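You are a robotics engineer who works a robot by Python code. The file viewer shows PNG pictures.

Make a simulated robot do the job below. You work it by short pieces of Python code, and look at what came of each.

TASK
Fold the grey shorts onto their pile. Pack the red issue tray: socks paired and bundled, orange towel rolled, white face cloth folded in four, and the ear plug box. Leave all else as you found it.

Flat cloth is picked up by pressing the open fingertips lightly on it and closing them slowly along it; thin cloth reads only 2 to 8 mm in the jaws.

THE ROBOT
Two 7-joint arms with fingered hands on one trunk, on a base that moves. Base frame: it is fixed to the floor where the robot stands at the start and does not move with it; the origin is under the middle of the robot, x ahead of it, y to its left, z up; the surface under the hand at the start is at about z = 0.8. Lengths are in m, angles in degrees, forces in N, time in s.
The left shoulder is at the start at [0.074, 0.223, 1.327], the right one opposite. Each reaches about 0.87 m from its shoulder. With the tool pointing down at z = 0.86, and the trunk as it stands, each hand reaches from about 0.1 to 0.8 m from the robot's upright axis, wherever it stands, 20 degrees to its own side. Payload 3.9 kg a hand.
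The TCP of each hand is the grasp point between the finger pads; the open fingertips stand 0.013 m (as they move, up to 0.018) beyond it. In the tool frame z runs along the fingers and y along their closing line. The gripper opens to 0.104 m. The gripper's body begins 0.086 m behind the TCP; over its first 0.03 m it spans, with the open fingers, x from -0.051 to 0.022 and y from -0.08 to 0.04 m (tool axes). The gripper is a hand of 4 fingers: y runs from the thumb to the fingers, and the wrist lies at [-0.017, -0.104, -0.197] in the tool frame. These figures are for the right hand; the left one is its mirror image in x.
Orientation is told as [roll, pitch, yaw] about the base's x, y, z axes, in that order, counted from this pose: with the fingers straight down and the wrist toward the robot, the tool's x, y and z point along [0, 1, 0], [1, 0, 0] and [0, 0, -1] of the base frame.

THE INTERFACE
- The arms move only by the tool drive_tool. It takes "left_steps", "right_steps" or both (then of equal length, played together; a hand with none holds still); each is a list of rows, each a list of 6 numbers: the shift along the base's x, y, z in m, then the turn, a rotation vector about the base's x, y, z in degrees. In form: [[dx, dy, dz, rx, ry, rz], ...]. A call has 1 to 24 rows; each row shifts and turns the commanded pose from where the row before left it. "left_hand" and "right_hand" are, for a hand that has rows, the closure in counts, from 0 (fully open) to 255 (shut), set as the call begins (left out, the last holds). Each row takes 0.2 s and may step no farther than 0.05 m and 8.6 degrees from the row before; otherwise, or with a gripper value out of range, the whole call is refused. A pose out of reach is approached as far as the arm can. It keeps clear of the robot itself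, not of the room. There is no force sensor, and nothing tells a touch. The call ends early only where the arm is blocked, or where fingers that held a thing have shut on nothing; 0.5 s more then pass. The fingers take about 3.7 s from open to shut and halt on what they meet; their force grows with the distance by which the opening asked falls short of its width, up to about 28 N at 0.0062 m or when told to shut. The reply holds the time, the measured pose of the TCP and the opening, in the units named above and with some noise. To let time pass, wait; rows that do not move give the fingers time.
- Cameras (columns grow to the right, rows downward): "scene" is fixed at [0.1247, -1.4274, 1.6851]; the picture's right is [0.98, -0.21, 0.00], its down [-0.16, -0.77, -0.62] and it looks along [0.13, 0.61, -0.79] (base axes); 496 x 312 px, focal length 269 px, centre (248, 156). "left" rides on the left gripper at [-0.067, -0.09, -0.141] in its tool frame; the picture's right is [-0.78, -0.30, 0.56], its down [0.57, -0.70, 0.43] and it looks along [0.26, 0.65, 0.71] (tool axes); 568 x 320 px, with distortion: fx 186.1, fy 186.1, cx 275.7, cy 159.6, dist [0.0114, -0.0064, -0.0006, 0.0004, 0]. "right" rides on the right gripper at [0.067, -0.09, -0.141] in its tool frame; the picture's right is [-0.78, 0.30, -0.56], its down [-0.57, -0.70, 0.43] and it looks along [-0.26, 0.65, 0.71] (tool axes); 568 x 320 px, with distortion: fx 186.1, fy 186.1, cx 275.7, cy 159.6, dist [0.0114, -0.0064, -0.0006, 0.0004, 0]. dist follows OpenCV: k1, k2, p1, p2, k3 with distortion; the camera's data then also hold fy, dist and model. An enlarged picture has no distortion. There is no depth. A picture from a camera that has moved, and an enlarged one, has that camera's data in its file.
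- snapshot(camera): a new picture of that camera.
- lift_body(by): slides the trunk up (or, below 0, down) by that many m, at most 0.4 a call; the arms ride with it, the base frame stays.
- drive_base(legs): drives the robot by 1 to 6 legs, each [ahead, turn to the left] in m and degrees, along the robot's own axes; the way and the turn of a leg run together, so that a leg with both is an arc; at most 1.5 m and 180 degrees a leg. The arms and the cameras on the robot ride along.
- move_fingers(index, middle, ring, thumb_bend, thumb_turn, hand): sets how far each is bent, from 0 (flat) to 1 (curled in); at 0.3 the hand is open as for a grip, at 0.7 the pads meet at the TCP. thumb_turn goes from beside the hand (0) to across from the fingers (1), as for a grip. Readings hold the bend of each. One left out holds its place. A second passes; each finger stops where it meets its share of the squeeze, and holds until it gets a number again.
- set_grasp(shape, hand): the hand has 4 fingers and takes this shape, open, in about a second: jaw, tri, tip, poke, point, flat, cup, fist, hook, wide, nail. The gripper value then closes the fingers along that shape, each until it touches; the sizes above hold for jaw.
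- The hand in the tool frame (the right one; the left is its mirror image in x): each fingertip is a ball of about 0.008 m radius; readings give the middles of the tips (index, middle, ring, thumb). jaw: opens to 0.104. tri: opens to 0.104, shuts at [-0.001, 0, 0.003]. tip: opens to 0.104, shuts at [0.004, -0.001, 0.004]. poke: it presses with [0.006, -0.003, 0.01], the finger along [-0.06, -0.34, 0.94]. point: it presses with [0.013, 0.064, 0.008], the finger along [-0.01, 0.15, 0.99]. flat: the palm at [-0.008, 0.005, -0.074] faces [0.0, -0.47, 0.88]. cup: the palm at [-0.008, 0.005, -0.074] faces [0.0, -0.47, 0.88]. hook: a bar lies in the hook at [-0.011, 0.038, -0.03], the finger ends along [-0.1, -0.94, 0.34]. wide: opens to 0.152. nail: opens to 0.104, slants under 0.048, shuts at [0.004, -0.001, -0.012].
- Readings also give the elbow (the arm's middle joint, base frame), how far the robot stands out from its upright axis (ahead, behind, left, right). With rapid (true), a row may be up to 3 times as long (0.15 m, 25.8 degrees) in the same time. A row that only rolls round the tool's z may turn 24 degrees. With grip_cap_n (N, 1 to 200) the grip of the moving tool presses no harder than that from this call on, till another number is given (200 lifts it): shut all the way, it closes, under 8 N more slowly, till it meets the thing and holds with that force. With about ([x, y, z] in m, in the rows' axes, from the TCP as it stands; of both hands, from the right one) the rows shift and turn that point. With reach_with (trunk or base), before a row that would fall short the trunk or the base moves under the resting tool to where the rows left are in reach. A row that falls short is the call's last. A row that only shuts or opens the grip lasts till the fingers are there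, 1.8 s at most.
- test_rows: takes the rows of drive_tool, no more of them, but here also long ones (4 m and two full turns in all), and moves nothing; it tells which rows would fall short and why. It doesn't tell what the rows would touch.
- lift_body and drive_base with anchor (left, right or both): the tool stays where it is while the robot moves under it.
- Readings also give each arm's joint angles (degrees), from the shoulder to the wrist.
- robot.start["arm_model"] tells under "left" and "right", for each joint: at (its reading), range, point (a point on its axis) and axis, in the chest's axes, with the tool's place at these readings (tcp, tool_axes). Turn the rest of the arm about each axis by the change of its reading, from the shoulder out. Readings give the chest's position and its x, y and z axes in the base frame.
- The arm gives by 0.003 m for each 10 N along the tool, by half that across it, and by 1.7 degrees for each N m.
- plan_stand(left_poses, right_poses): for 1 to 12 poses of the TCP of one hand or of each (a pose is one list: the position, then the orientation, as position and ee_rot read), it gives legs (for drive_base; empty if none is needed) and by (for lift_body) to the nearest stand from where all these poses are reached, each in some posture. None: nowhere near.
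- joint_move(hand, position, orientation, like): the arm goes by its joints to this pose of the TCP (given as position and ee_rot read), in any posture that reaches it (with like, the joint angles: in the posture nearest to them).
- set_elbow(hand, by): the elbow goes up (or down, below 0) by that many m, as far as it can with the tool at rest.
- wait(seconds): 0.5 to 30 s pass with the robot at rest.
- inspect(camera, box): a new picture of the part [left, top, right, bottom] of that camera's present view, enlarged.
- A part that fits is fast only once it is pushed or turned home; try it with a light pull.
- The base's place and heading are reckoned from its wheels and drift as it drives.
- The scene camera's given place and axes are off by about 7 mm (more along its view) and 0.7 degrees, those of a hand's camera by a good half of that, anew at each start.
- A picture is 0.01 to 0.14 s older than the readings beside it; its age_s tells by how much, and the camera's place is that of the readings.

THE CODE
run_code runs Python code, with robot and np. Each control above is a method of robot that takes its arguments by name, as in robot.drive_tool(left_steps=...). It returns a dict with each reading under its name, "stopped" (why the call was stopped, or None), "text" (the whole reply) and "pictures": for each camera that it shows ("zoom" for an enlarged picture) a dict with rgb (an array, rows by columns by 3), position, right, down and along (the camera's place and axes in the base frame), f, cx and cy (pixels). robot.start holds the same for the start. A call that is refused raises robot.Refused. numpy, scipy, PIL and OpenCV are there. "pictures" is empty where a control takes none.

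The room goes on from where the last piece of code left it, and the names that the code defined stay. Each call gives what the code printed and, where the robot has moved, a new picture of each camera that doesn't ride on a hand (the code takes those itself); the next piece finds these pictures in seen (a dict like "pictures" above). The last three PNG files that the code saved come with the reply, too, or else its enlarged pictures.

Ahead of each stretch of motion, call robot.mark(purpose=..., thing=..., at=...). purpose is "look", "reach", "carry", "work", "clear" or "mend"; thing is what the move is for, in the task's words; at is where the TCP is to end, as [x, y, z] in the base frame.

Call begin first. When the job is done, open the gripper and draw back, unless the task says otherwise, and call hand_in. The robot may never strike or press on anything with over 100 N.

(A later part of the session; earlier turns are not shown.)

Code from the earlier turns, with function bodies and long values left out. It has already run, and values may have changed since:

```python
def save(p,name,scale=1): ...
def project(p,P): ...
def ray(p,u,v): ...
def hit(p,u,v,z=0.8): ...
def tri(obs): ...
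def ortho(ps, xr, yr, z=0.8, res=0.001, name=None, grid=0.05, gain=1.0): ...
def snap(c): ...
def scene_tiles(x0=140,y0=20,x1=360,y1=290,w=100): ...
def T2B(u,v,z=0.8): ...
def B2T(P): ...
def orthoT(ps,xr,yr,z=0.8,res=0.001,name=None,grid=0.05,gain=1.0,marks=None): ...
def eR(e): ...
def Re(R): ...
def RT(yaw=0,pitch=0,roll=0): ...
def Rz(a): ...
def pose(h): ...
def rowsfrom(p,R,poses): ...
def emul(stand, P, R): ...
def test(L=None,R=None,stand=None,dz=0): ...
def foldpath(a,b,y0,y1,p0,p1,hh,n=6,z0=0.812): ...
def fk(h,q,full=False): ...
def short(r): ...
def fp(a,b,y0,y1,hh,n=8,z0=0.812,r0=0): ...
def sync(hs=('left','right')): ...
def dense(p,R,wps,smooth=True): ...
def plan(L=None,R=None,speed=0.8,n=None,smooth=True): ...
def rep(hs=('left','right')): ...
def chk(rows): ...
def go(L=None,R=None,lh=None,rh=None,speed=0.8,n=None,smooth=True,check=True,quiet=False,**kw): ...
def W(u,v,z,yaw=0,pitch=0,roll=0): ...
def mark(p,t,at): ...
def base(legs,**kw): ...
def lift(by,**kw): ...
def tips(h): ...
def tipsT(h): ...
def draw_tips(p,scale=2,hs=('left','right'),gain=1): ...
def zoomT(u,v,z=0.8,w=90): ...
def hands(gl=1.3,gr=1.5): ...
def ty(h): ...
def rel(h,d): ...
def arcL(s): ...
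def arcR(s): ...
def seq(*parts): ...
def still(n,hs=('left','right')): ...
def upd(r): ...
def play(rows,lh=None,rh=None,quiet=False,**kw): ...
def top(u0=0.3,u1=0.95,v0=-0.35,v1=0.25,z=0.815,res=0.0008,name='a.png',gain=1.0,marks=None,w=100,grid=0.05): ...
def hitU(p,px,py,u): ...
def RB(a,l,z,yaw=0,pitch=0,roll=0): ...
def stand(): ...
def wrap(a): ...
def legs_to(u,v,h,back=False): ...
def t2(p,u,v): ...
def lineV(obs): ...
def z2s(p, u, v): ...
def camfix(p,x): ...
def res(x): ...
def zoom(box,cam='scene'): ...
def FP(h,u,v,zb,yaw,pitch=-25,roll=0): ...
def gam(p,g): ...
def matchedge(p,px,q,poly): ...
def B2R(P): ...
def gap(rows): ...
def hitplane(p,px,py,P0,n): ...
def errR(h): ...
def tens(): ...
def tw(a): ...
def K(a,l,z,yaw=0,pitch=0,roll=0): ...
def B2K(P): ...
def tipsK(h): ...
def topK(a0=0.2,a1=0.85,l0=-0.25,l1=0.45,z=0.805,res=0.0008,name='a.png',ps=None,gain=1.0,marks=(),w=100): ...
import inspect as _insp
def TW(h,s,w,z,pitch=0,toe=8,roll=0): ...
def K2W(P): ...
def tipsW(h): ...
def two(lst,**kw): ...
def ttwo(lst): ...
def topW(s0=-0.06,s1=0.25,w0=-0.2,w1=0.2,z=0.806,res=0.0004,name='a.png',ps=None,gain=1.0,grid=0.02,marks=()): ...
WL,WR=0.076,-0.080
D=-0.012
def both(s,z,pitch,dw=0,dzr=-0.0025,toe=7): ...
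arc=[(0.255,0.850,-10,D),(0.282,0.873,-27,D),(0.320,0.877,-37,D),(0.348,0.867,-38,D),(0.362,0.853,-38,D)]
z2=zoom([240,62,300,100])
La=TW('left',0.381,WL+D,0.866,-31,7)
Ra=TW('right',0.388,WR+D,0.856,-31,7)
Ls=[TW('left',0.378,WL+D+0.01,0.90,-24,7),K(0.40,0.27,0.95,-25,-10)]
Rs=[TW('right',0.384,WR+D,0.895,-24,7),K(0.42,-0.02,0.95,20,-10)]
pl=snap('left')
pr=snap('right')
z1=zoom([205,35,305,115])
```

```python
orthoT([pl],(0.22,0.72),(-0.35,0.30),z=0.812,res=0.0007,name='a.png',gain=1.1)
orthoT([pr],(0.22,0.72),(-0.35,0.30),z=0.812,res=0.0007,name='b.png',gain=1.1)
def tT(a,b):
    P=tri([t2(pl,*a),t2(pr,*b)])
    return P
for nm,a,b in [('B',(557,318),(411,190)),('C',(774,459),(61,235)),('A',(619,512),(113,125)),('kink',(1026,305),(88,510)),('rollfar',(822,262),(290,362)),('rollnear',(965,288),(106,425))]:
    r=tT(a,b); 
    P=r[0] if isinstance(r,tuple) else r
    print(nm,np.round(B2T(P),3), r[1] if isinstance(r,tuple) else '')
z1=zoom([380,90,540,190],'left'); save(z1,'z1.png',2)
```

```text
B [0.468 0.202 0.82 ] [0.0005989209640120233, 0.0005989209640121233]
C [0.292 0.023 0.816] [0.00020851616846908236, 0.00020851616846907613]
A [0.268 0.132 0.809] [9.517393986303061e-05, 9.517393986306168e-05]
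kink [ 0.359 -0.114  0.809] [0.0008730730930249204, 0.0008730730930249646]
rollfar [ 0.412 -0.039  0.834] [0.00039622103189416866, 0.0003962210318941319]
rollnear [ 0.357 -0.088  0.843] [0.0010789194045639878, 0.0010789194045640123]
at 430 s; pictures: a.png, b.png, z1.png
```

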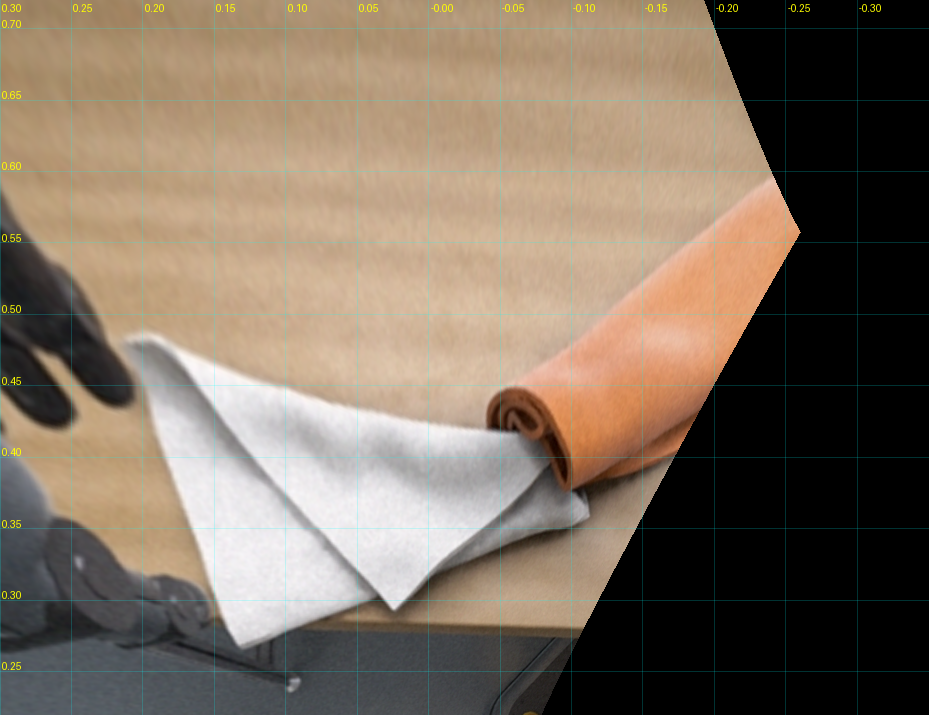

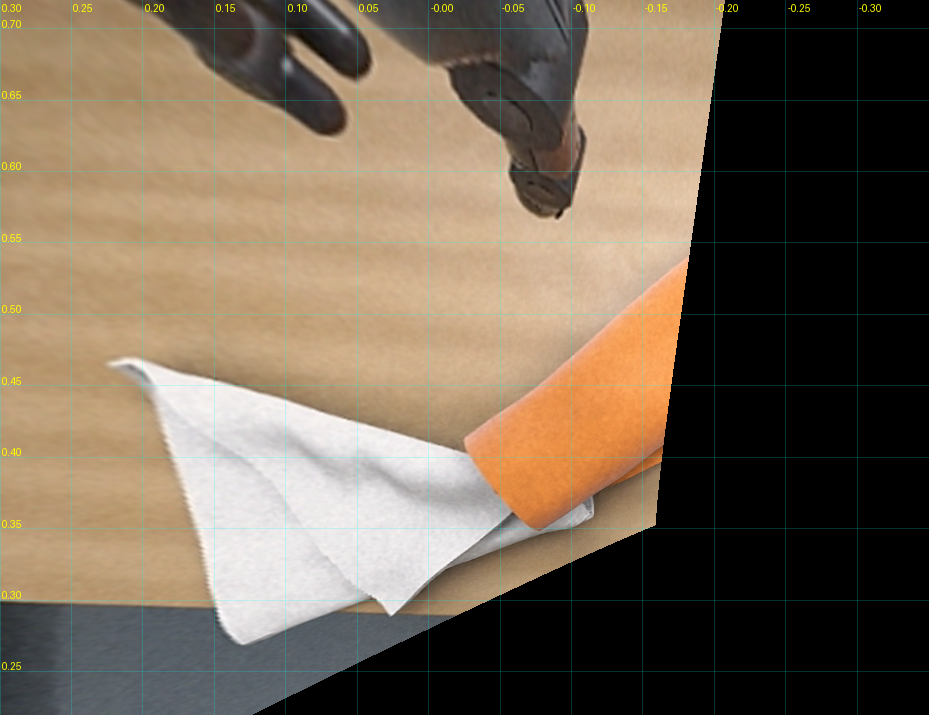

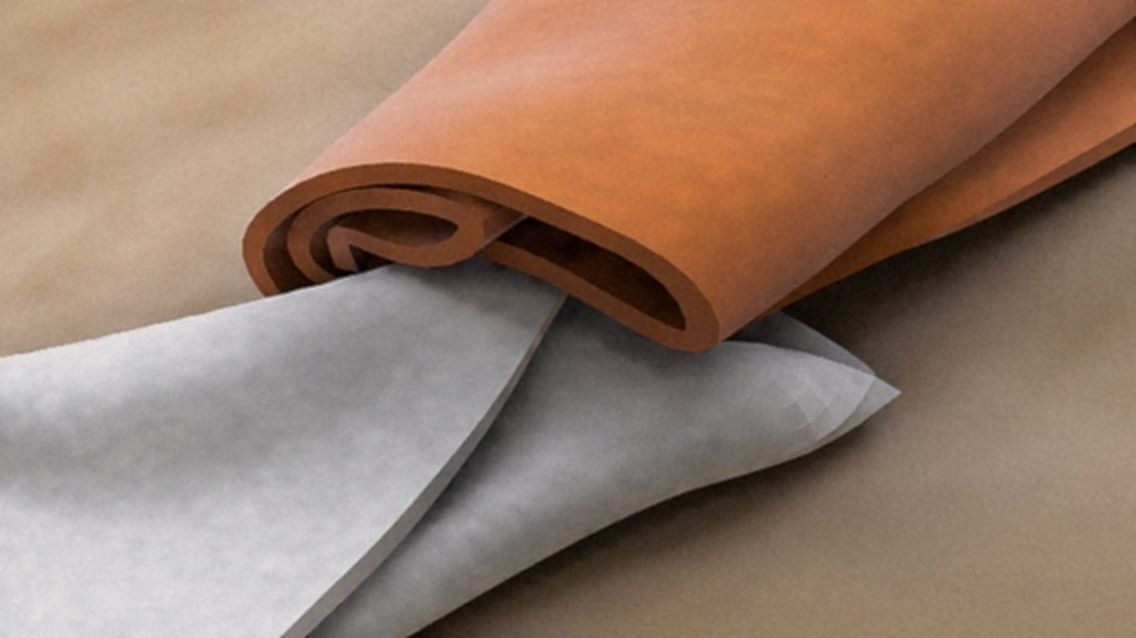

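```python
z1=zoom([460,120,530,180],'left'); save(z1,'z1.png',2)
z2=zoom([20,200,110,275],'right'); save(z2,'z2.png',2)
z3=zoom([270,190,410,275],'left'); save(z3,'z3.png',2)
```

```text
at 430 s; pictures: z1.png, z2.png, z3.png
```

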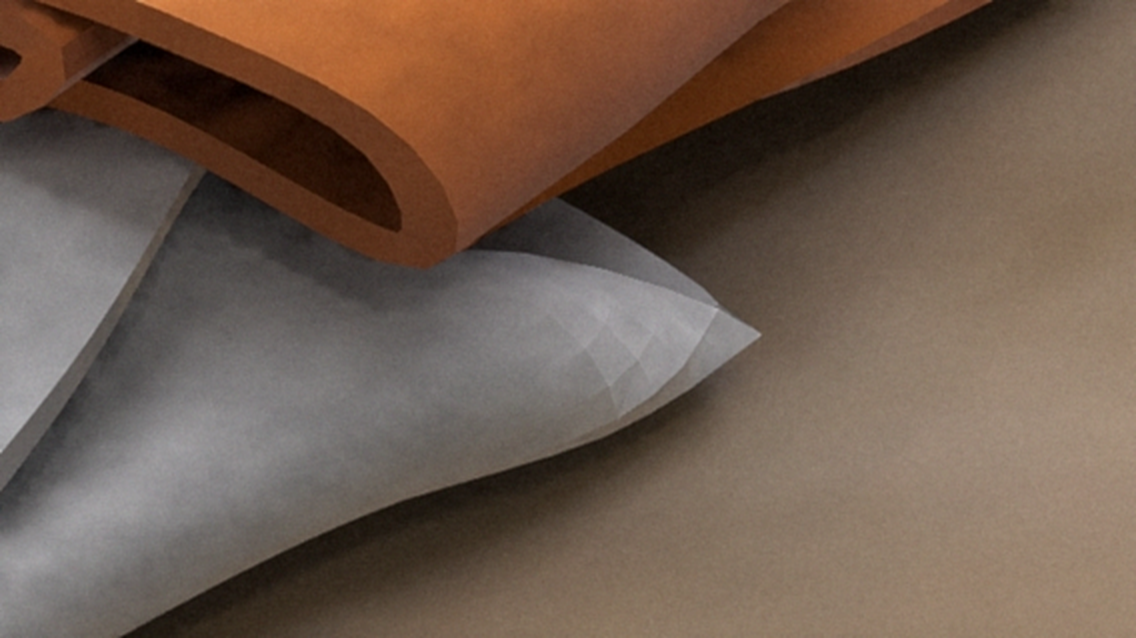

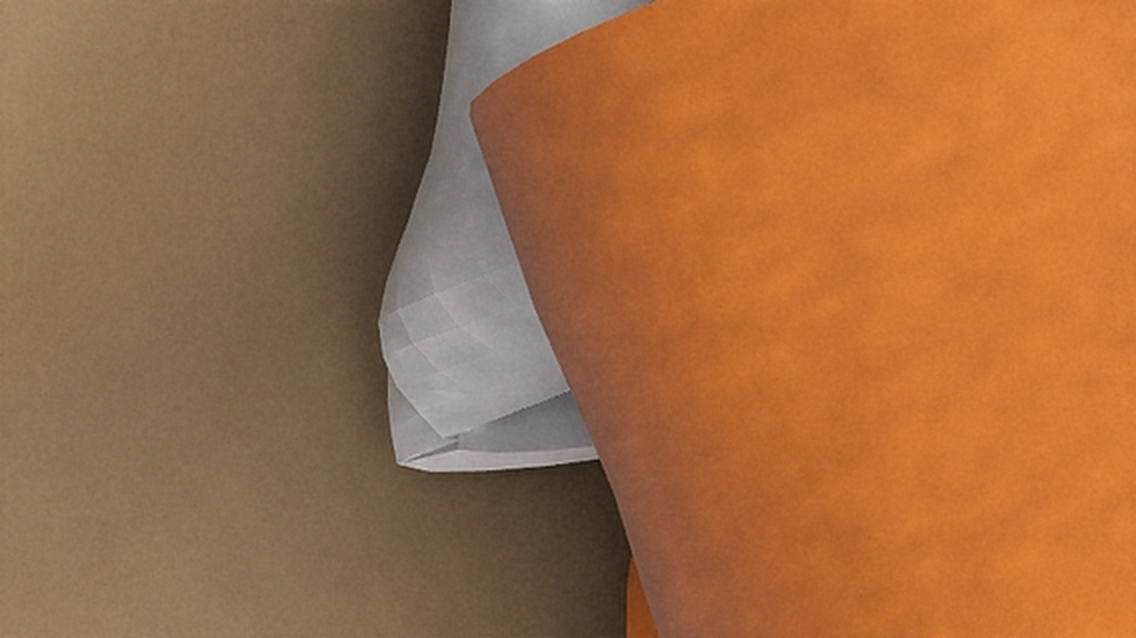

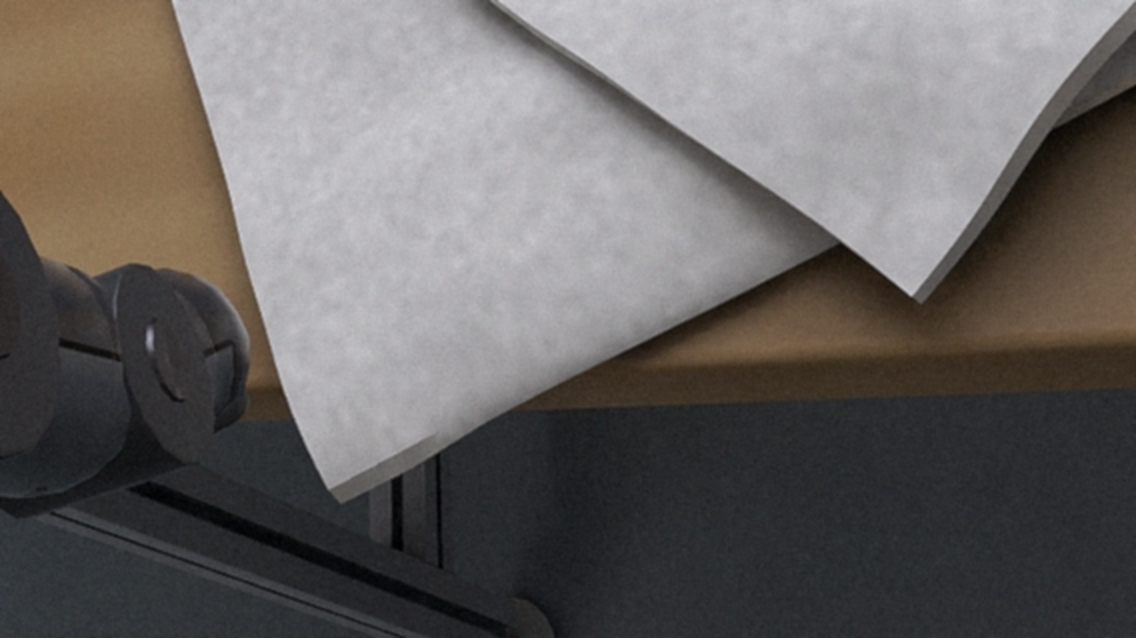

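```python
Lh=K(0.585,0.205,0.875,-50,-5); Rh=K(0.343,0.0,0.885,0,-4)
print(short(test(L=[Lh,K(0.585,0.205,0.815,-50,0),K(0.50,0.315,1.05,-35,-20),K(0.59,0.29,0.94,-30,-12),K(0.672,0.255,0.83,-25,-5)],
                 R=[Rh,K(0.343,0.0,0.818,0,0),K(0.36,0.025,0.99,3,-15),K(0.45,-0.02,0.91,2,-10),K(0.53,-0.065,0.825,0,-4)])))
mark('reach','white face cloth',Lh)
go(L=[Lh],R=[Rh],lh=140,rh=0,n=9)
pl=snap('left'); pr=snap('right'); hands()
topK(0.45,0.72,0.08,0.36,0.812,res=0.0004,name='a.png',ps=[pl])
topK(0.24,0.48,-0.16,0.2,0.825,res=0.0004,name='b.png',ps=[pr])
```

```text
l T [0.4614 0.1783 0.8759] rpyT [ 0.2 -4.7 -3.6] err [-3.  -2.7  0.9] w 0.0468 bend [0.52, 0.52, 0.52, 0.52, 1.0] q [49, 64, -80, 95, 83, -18, -14]
r T [ 0.4458 -0.1365  0.8847] rpyT [ 0.  -4.  46.8] err [-1.9 -0.7 -0.3] w 0.1 bend [0.3, 0.3, 0.3, 0.16, 0.98] q [-20, 13, -59, 115, -43, -69, 58]
  t 432.9 chest z 1.3254 base [0.0423, -0.4382, 23.4] stopped None
at 433 s; pictures: scene, h.png, a.png, b.png
```

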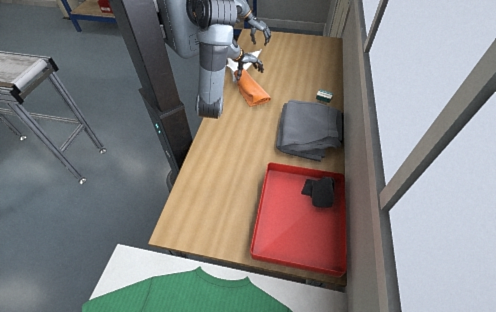

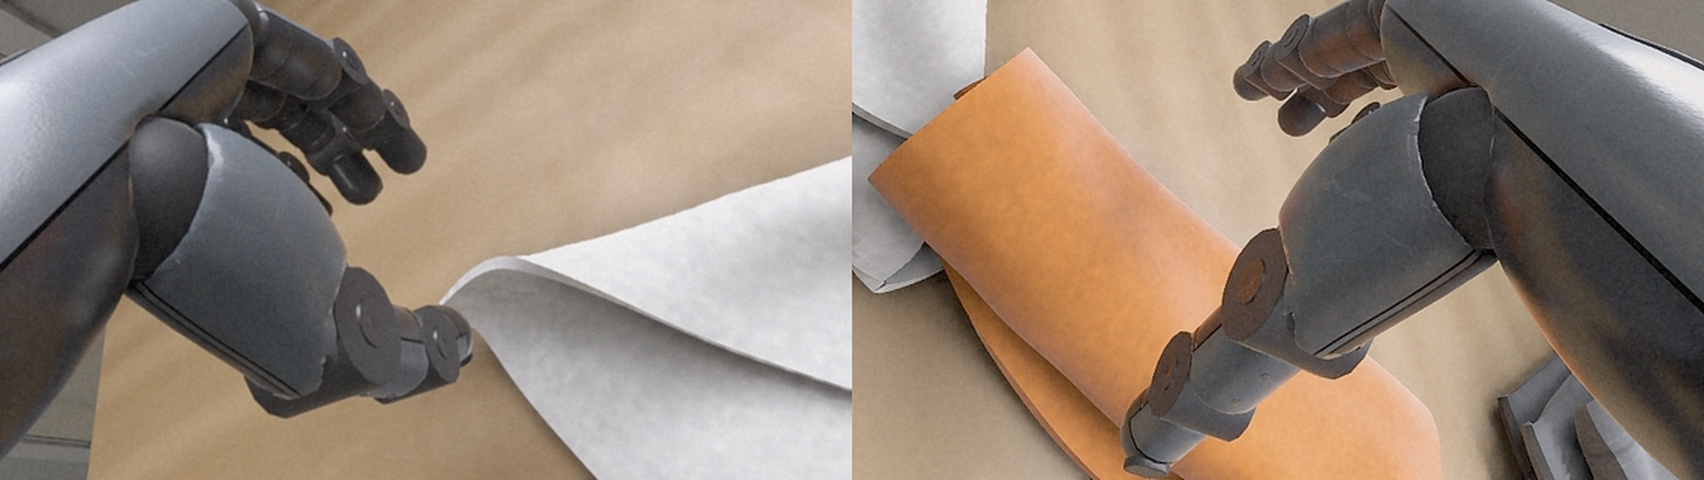

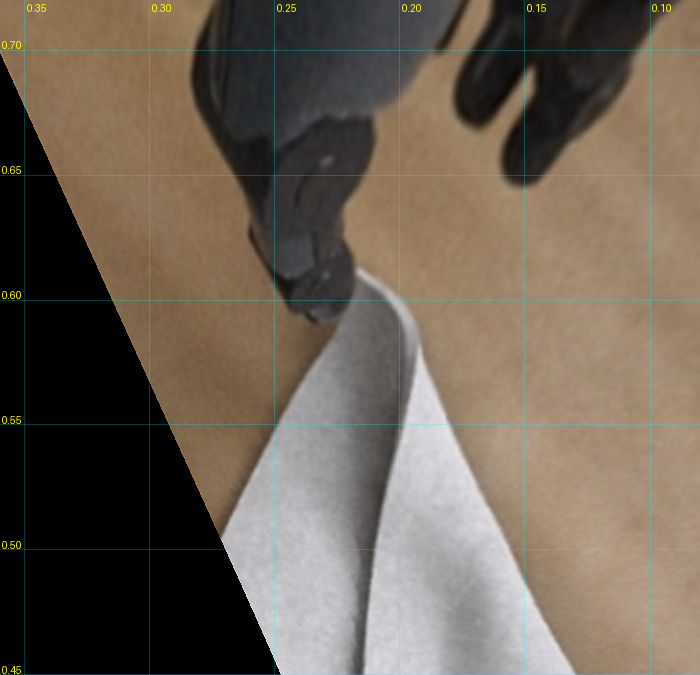

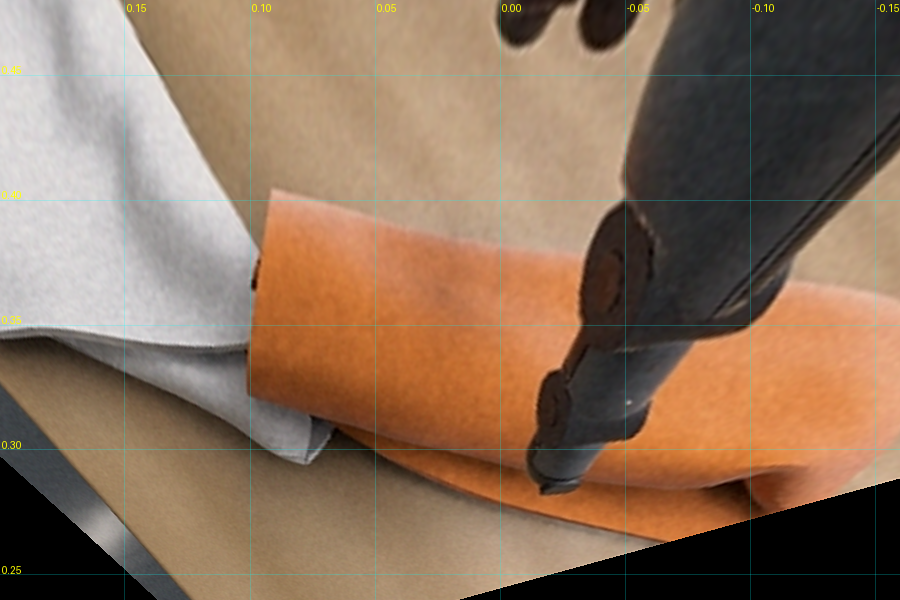

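```python
L0=K(0.586,0.206,0.8155,-52,0); R0=K(0.341,0.0,0.8165,-4,-1)
mark('reach','white face cloth',L0)
go(L=[K(0.586,0.206,0.845,-52,-2),L0],R=[K(0.341,0.0,0.85,-3,-2),R0],lh=165,speed=0.45,quiet=True)
print(np.round(tipsK('left'),4));print(np.round(tipsK('right'),4))
L1=K(0.581,0.212,0.8155,-52,0); R1=K(0.339,0.0,0.8165,-4,-1)
go(L=[L1],R=[R1],lh=255,rh=188,n=15,grip_cap_n=9)
print(np.round(tipsK('left'),4));print(np.round(tipsK('right'),4))
pl=snap('left'); pr=snap('right'); hands()
z1=zoom([222,45,292,112]); save(z1,'z1.png',2)
```

```text
[[0.5921 0.1789 0.8137]
 [0.607  0.191  0.8128]
 [0.6246 0.2045 0.8156]
 [0.5672 0.226  0.8151]]
[[ 0.3985  0.0069  0.8147]
 [ 0.3979 -0.016   0.8142]
 [ 0.3968 -0.0393  0.8178]
 [ 0.2784  0.0041  0.8149]]
l T [0.4559 0.1796 0.8182] rpyT [ 0.3  0.1 -5.4] err [-0.6 -3.2  2.7] w 0.0 bend [0.68, 0.71, 0.72, 0.7, 1.0] q [48, 56, -82, 84, 88, -20, -22]
r T [ 0.4435 -0.1409  0.8177] rpyT [ 0.1 -1.2 42.6] err [-1.4 -2.2  1.2] w 0.0048 bend [0.7, 0.7, 0.71, 0.6, 1.0] q [-17, 13, -59, 103, -42, -66, 69]
  t 439.6 chest z 1.3254 base [0.0423, -0.4382, 23.4] stopped None
[[0.5764 0.2021 0.8127]
 [0.5892 0.2148 0.8135]
 [0.6015 0.2278 0.8176]
 [0.5723 0.2204 0.8143]]
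[[ 0.3401  0.0064  0.8137]
 [ 0.3391 -0.0115  0.8119]
 [ 0.3366 -0.0308  0.8167]
 [ 0.3078  0.0019  0.8133]]
at 440 s; pictures: scene, h.png, z1.png
```

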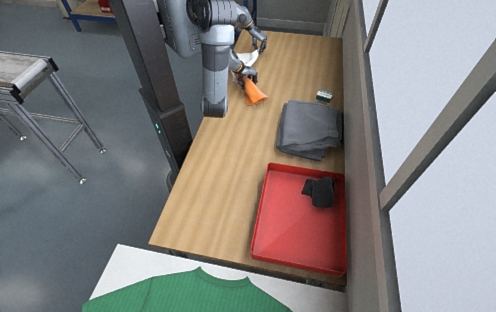

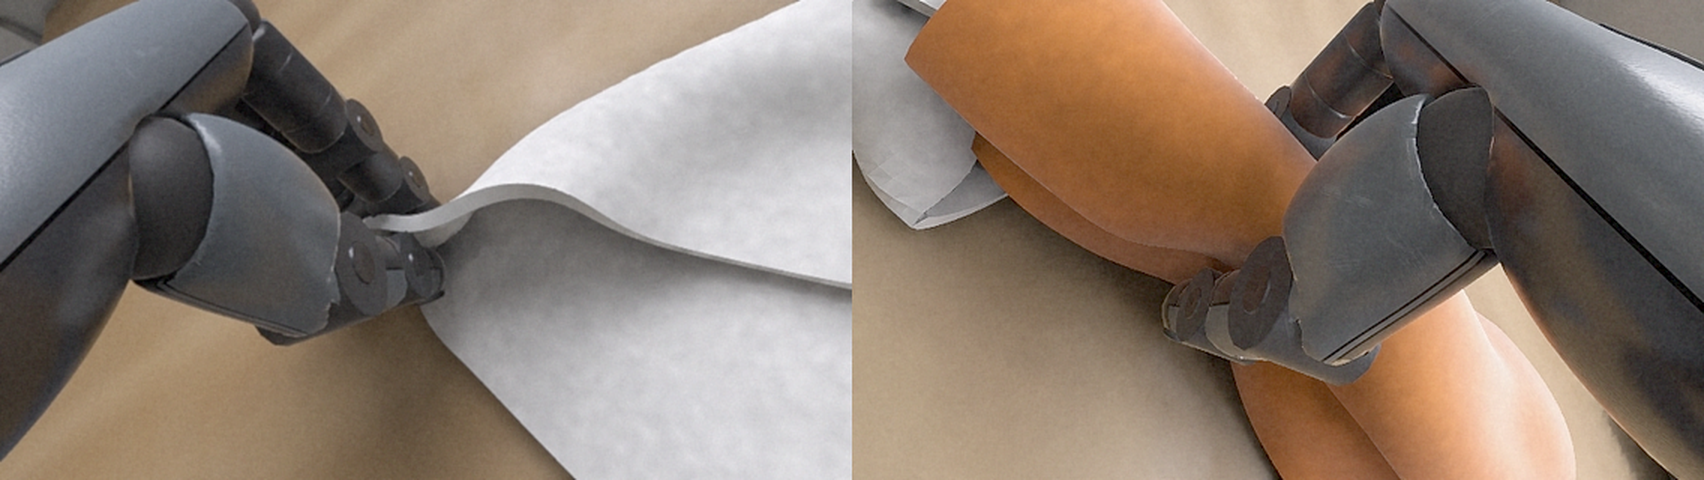

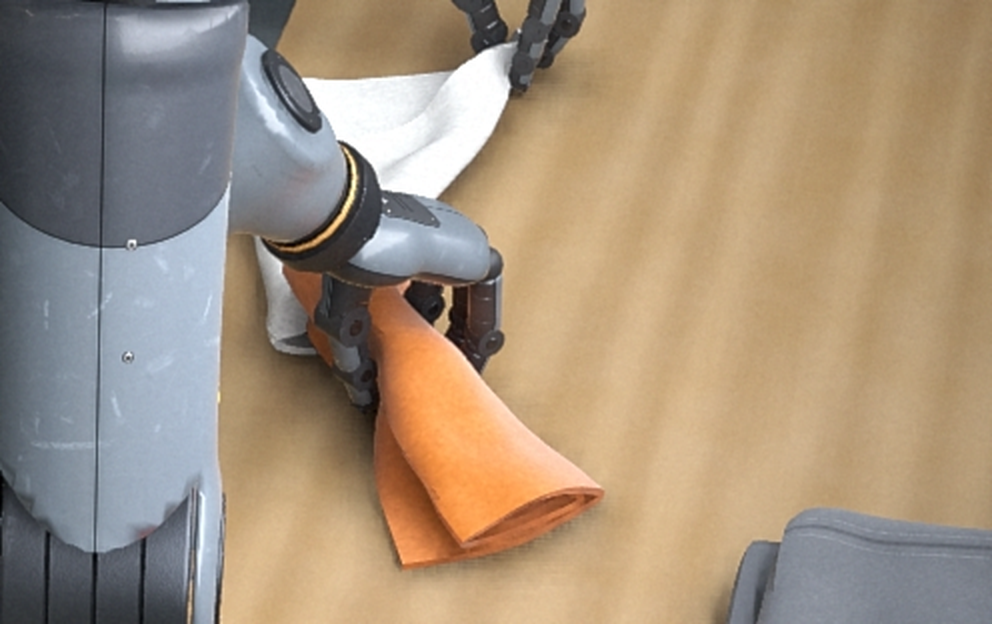

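```python
Ls=[K(0.565,0.235,0.88,-48,-5),K(0.535,0.275,0.96,-42,-12)]
Rs=[K(0.345,0.005,0.865,-3,-5),K(0.355,0.015,0.92,0,-11)]
mark('work','white face cloth',K(0.50,0.315,1.05))
go(L=Ls,R=Rs,speed=0.5)
pl=snap('left'); pr=snap('right'); save(pl,'l.png',2); save(pr,'r.png',2)
z1=zoom([205,25,305,115]); save(z1,'z1.png',2)
```

```text
l T [0.3758 0.189  0.9613] rpyT [  0.2 -11.9   4.3] err [-3.3 -3.6  1.3] w 0.0 bend [0.68, 0.71, 0.72, 0.7, 1.0] q [43, 90, -77, 117, 79, -7, -4]
r T [ 0.4434 -0.1192  0.9208] rpyT [  0.  -11.1  46.5] err [-1.5 -2.4  0.8] w 0.0044 bend [0.7, 0.71, 0.71, 0.6, 1.0] q [-17, 14, -63, 116, -49, -71, 63]
  t 441.5 chest z 1.3247 base [0.0423, -0.4382, 23.4] stopped None
at 443 s; pictures: scene, l.png, r.png, z1.png
```

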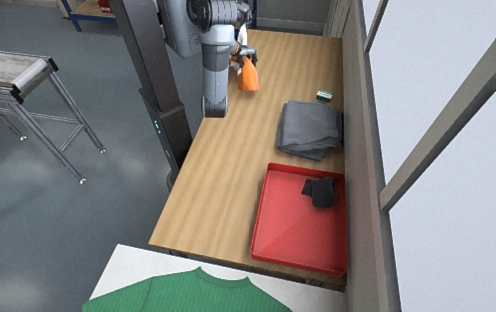

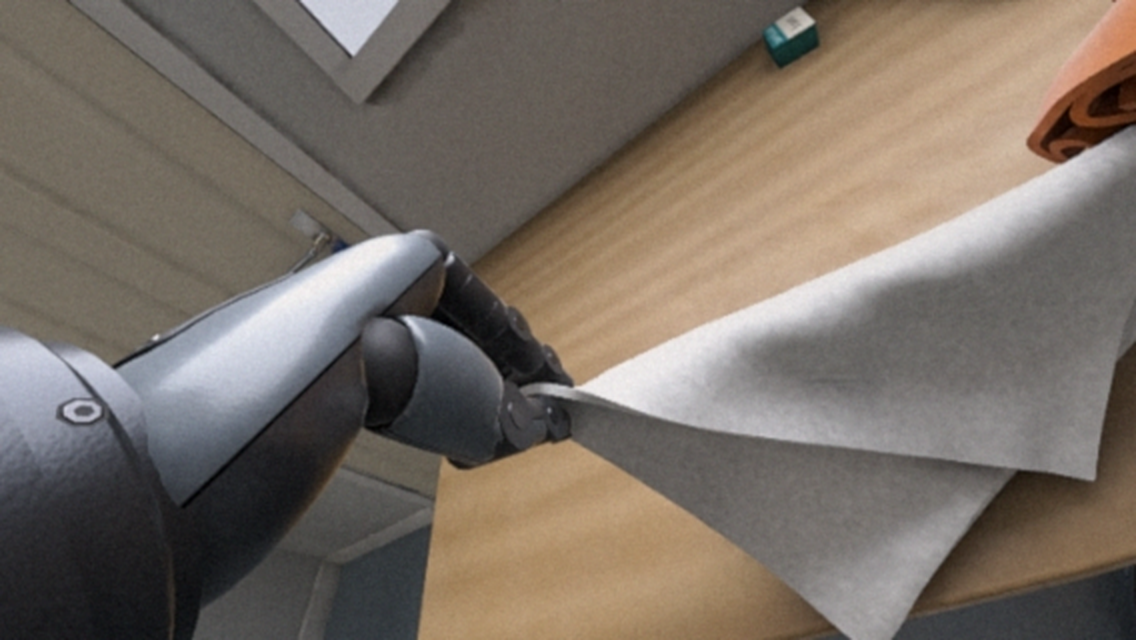

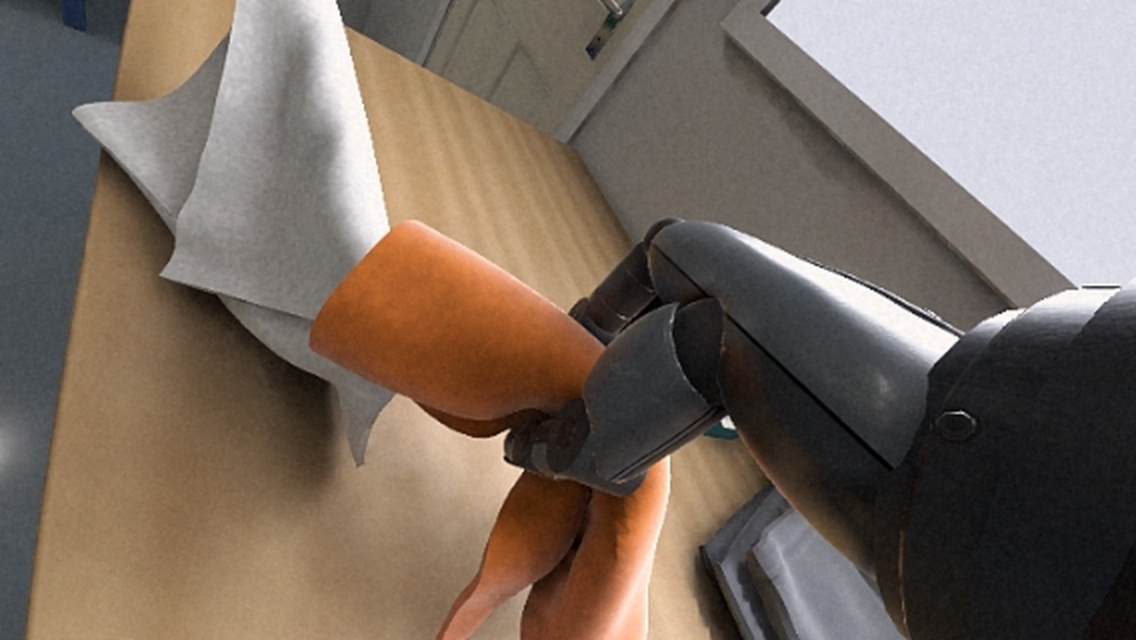

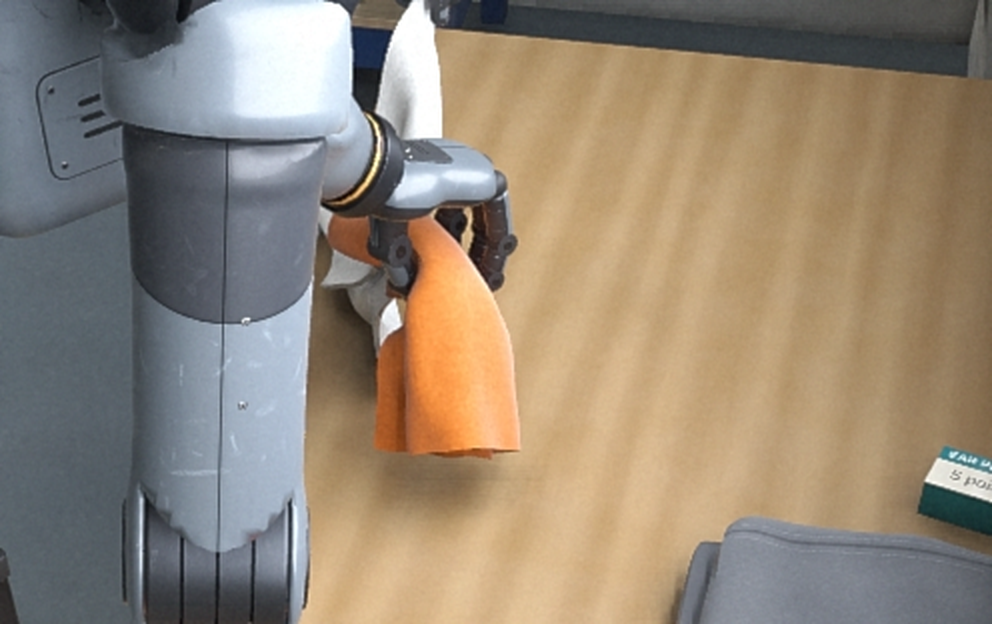

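```python
go(L=[K(0.505,0.305,1.05,-36,-20)],R=[K(0.375,0.02,0.985,4,-17)],speed=0.5)
pl=snap('left'); pr=snap('right'); save(pl,'l.png',2); save(pr,'r.png',2)
z1=zoom([200,15,300,115]); save(z1,'z1.png',2)
```

```text
l T [0.3338 0.1873 1.0513] rpyT [  0.2 -20.   10.7] err [-2.9 -3.9  1.3] w 0.0 bend [0.68, 0.71, 0.72, 0.7, 1.0] q [-13, 105, -20, 127, 66, 2, 15]
r T [ 0.454  -0.1015  0.9858] rpyT [  0.3 -17.1  50.5] err [-1.  -2.7  0.8] w 0.0044 bend [0.7, 0.71, 0.71, 0.6, 1.0] q [-13, 14, -64, 124, -49, -72, 56]
  t 444.9 chest z 1.3255 base [0.0423, -0.4382, 23.4] stopped None
at 446 s; pictures: scene, l.png, r.png, z1.png
```

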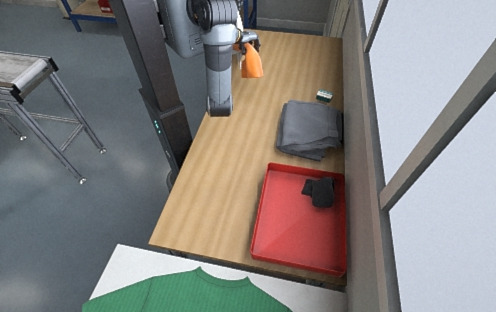

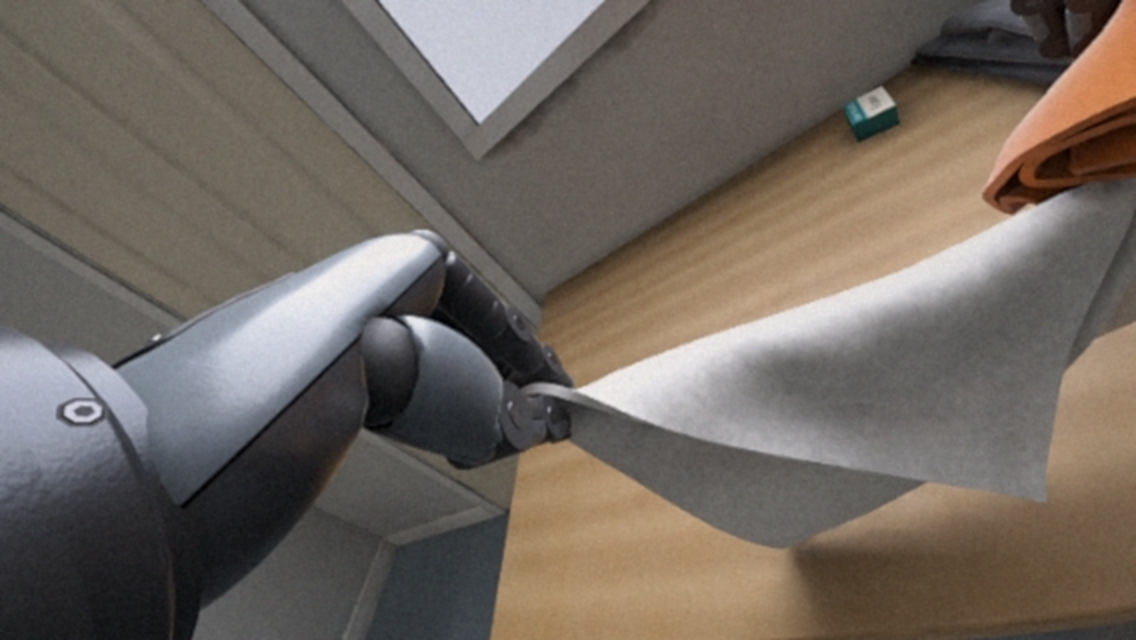

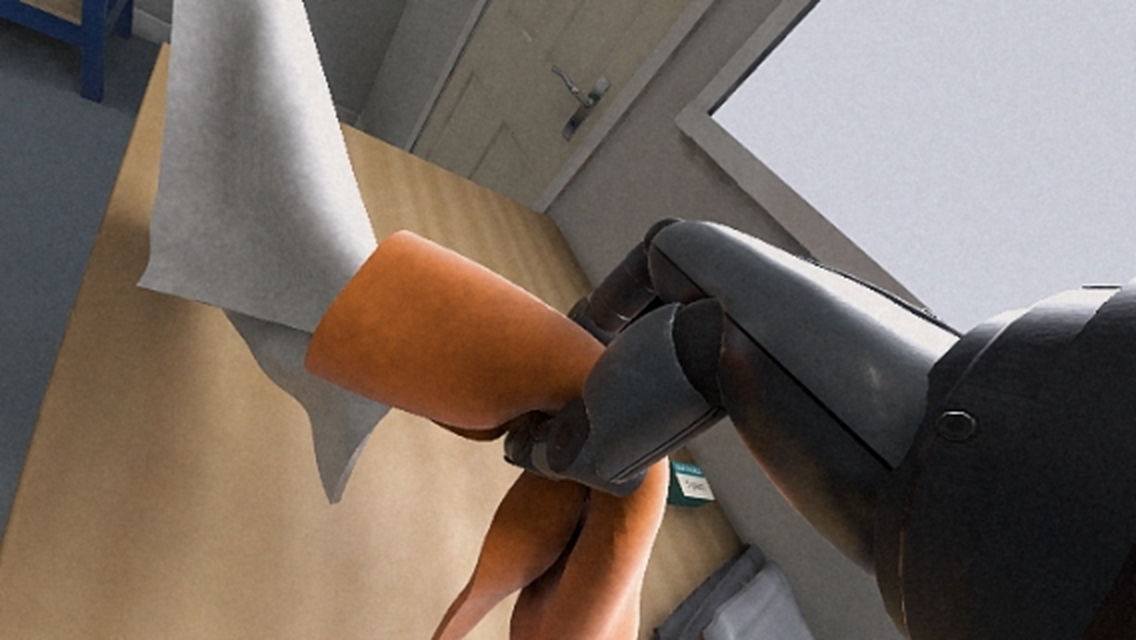

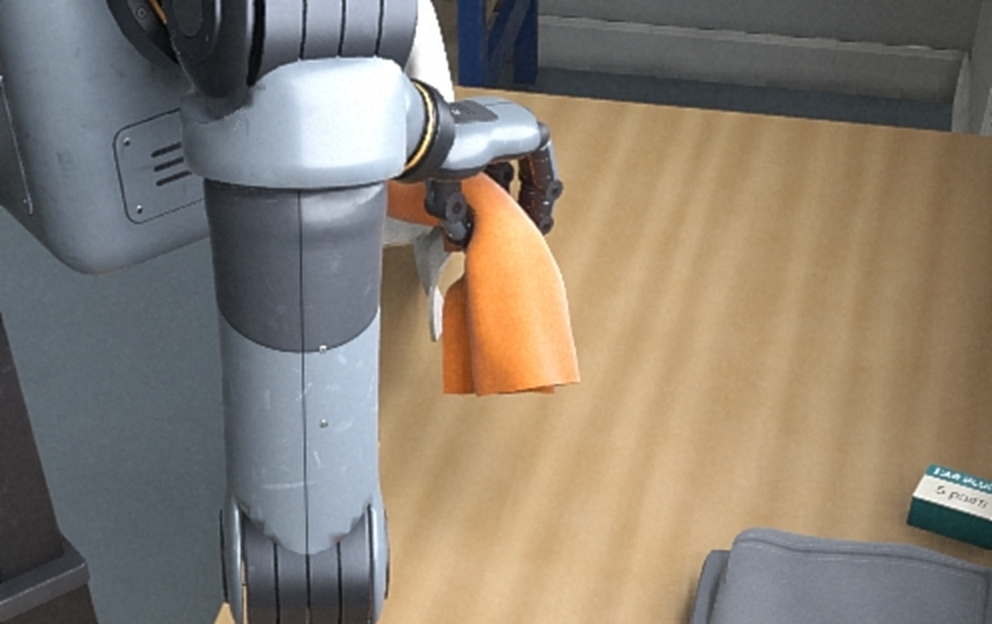

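```python
z1=zoom([340,220,470,300],'left'); save(z1,'z1.png',2)
def hk(p,x,y,z=0.805):
    r=t2(p,x,y)
    return r
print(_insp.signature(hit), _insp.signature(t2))
print(np.round(B2K(hit(pl,780/2,548/2,0.808)),3))
for nm,a,b in [('C',(1046,500),(138,286))]:
    r=tT(a,b); print(nm,np.round(B2K(r[0]),3),r[1])
```

```text
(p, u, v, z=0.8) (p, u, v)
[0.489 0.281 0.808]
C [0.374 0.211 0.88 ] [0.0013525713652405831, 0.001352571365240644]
at 447 s; pictures: z1.png
```

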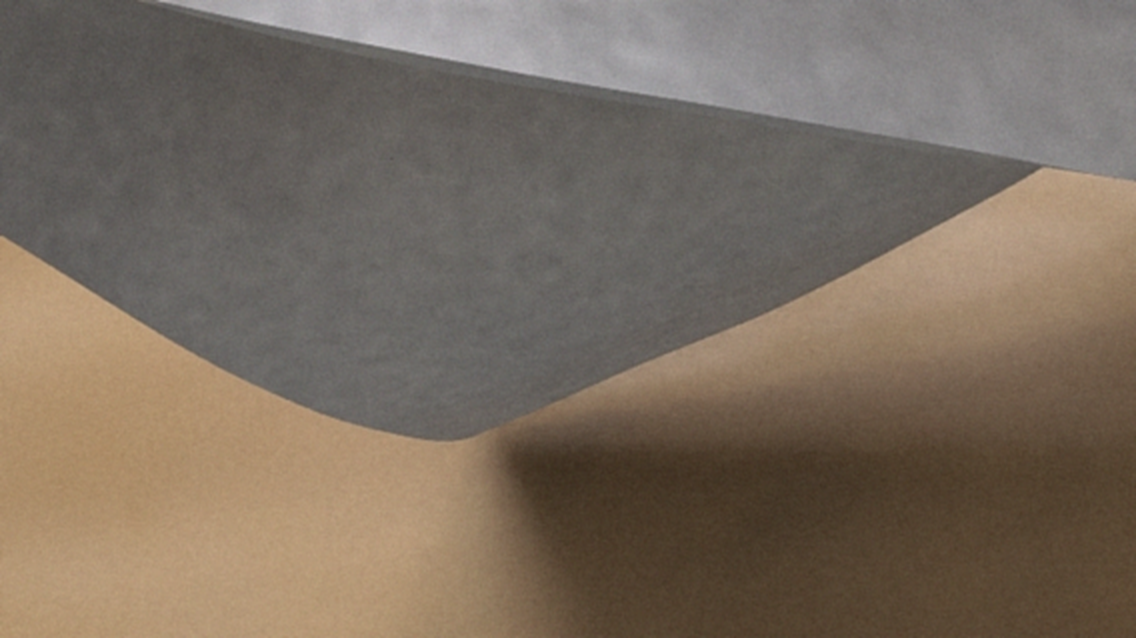

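```python
go(L=[K(0.515,0.295,1.092,-35,-24)],R=[K(0.39,0.015,1.0,4,-18)],speed=0.5)
pl=snap('left'); pr=snap('right'); save(pl,'l.png',2); save(pr,'r.png',2)
z1=zoom([330,190,480,290],'left'); save(z1,'z1.png',2)
```

```text
l T [0.3477 0.1888 1.093 ] rpyT [  0.2 -24.   11.7] err [-3.2 -2.9  1. ] w 0.0 bend [0.68, 0.71, 0.72, 0.7, 1.0] q [-36, 104, 8, 128, 62, 2, 22]
r T [ 0.4671 -0.0933  1.0003] rpyT [  0.2 -18.3  50.8] err [-1.8 -1.9  0.3] w 0.0044 bend [0.7, 0.71, 0.71, 0.6, 1.0] q [-12, 14, -62, 125, -48, -73, 54]
  t 447.9 chest z 1.3258 base [0.0423, -0.4382, 23.4] stopped None
at 449 s; pictures: scene, l.png, r.png, z1.png
```

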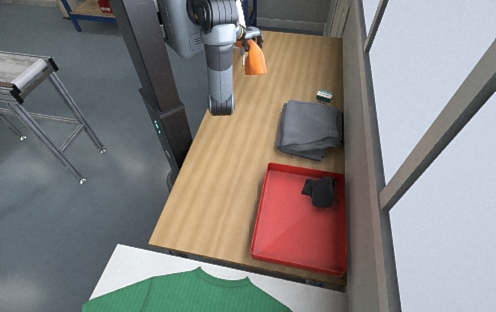

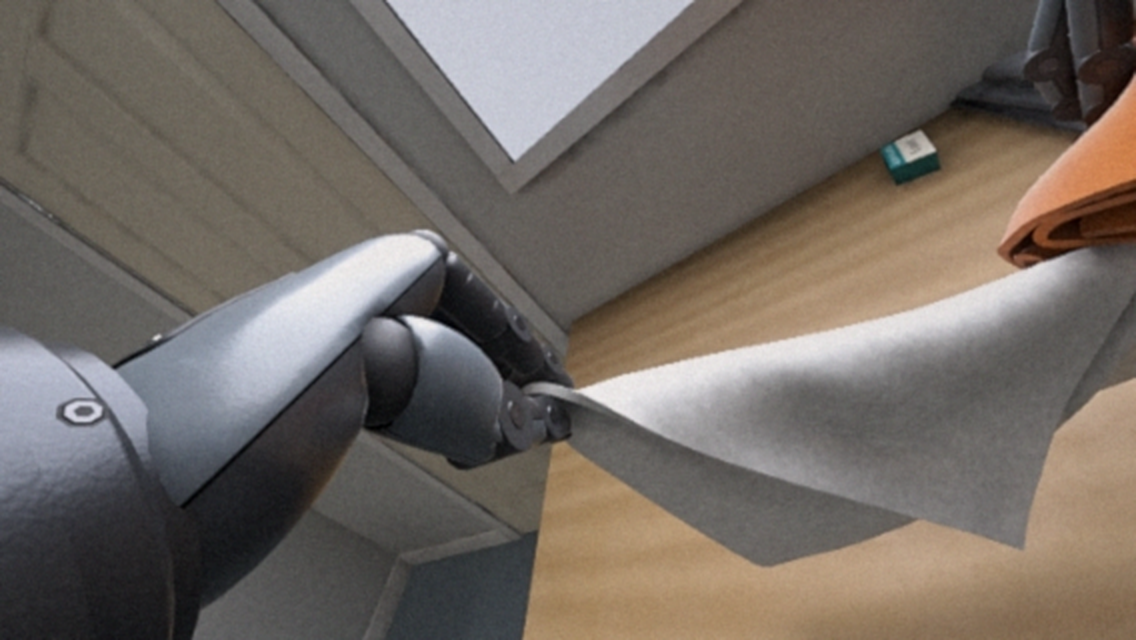

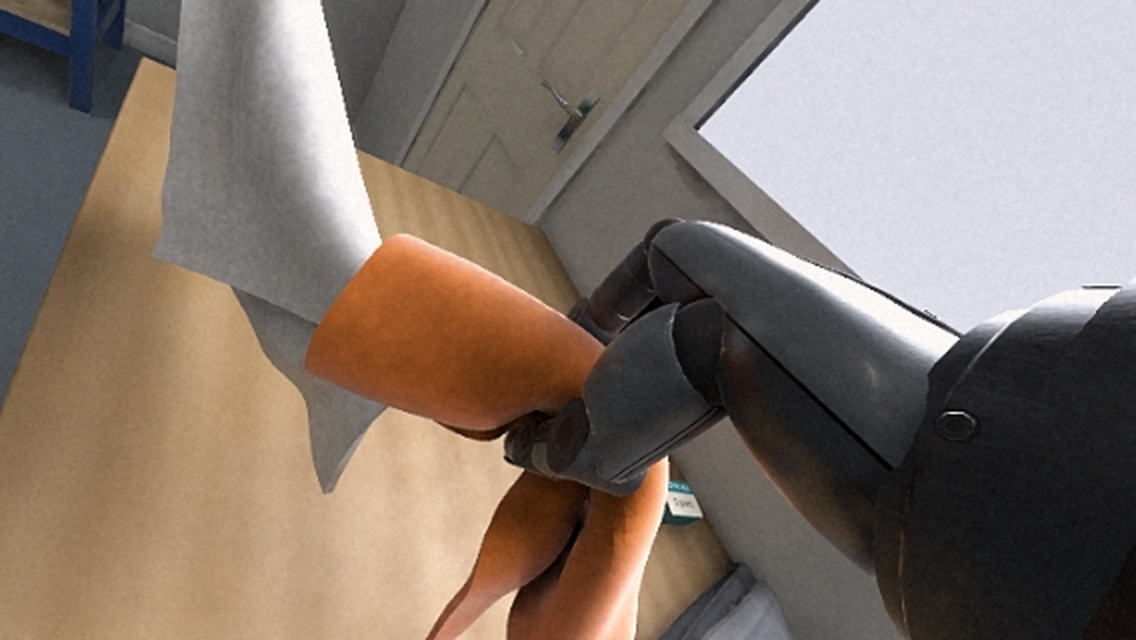

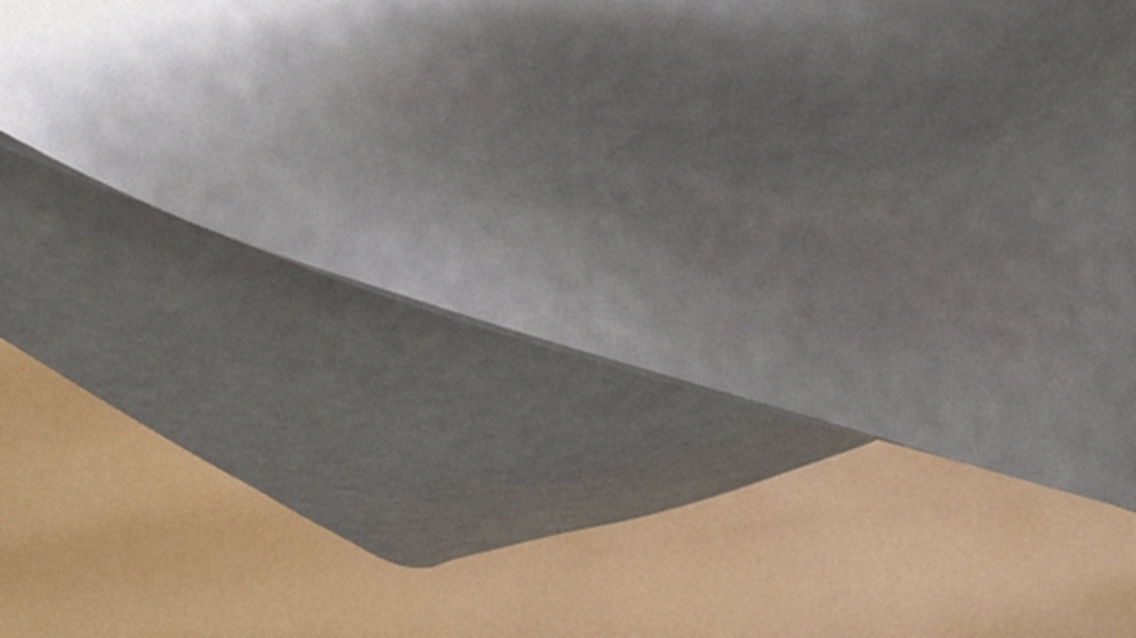

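```python
Ls=[K(0.46,0.28,1.085,-35,-24),K(0.505,0.268,1.035,-33,-20),K(0.56,0.245,0.99,-30,-16),K(0.615,0.24,0.935,-27,-12),K(0.655,0.243,0.885,-25,-8)]
Rs=[K(0.37,-0.015,0.992,4,-18),K(0.40,-0.035,0.96,3,-16),K(0.455,-0.06,0.915,1,-12),K(0.50,-0.062,0.865,-1,-8),K(0.53,-0.056,0.822,-3,-4)]
print(short(test(L=Ls,R=Rs)))
mark('carry','white face cloth',Ls[-1])
go(L=Ls[:3],R=Rs[:3],speed=0.5)
pl=snap('left'); pr=snap('right'); save(pl,'l.png',2); save(pr,'r.png',2)
z1=zoom([210,25,310,115]); save(z1,'z1.png',2)
```

```text
l T [0.4154 0.1865 0.9908] rpyT [  0.2 -15.6  16.7] err [-2.7 -3.6  0.8] w 0.0 bend [0.68, 0.71, 0.72, 0.7, 1.0] q [6, 70, -32, 118, 42, -28, 22]
r T [ 0.5673 -0.0977  0.9157] rpyT [  0.2 -12.4  47.5] err [-0.8 -2.2  0.7] w 0.0044 bend [0.7, 0.71, 0.71, 0.6, 1.0] q [-8, 20, -48, 115, -32, -63, 56]
  t 452.2 chest z 1.3254 base [0.0423, -0.4382, 23.4] stopped None
at 453 s; pictures: scene, l.png, r.png, z1.png
```

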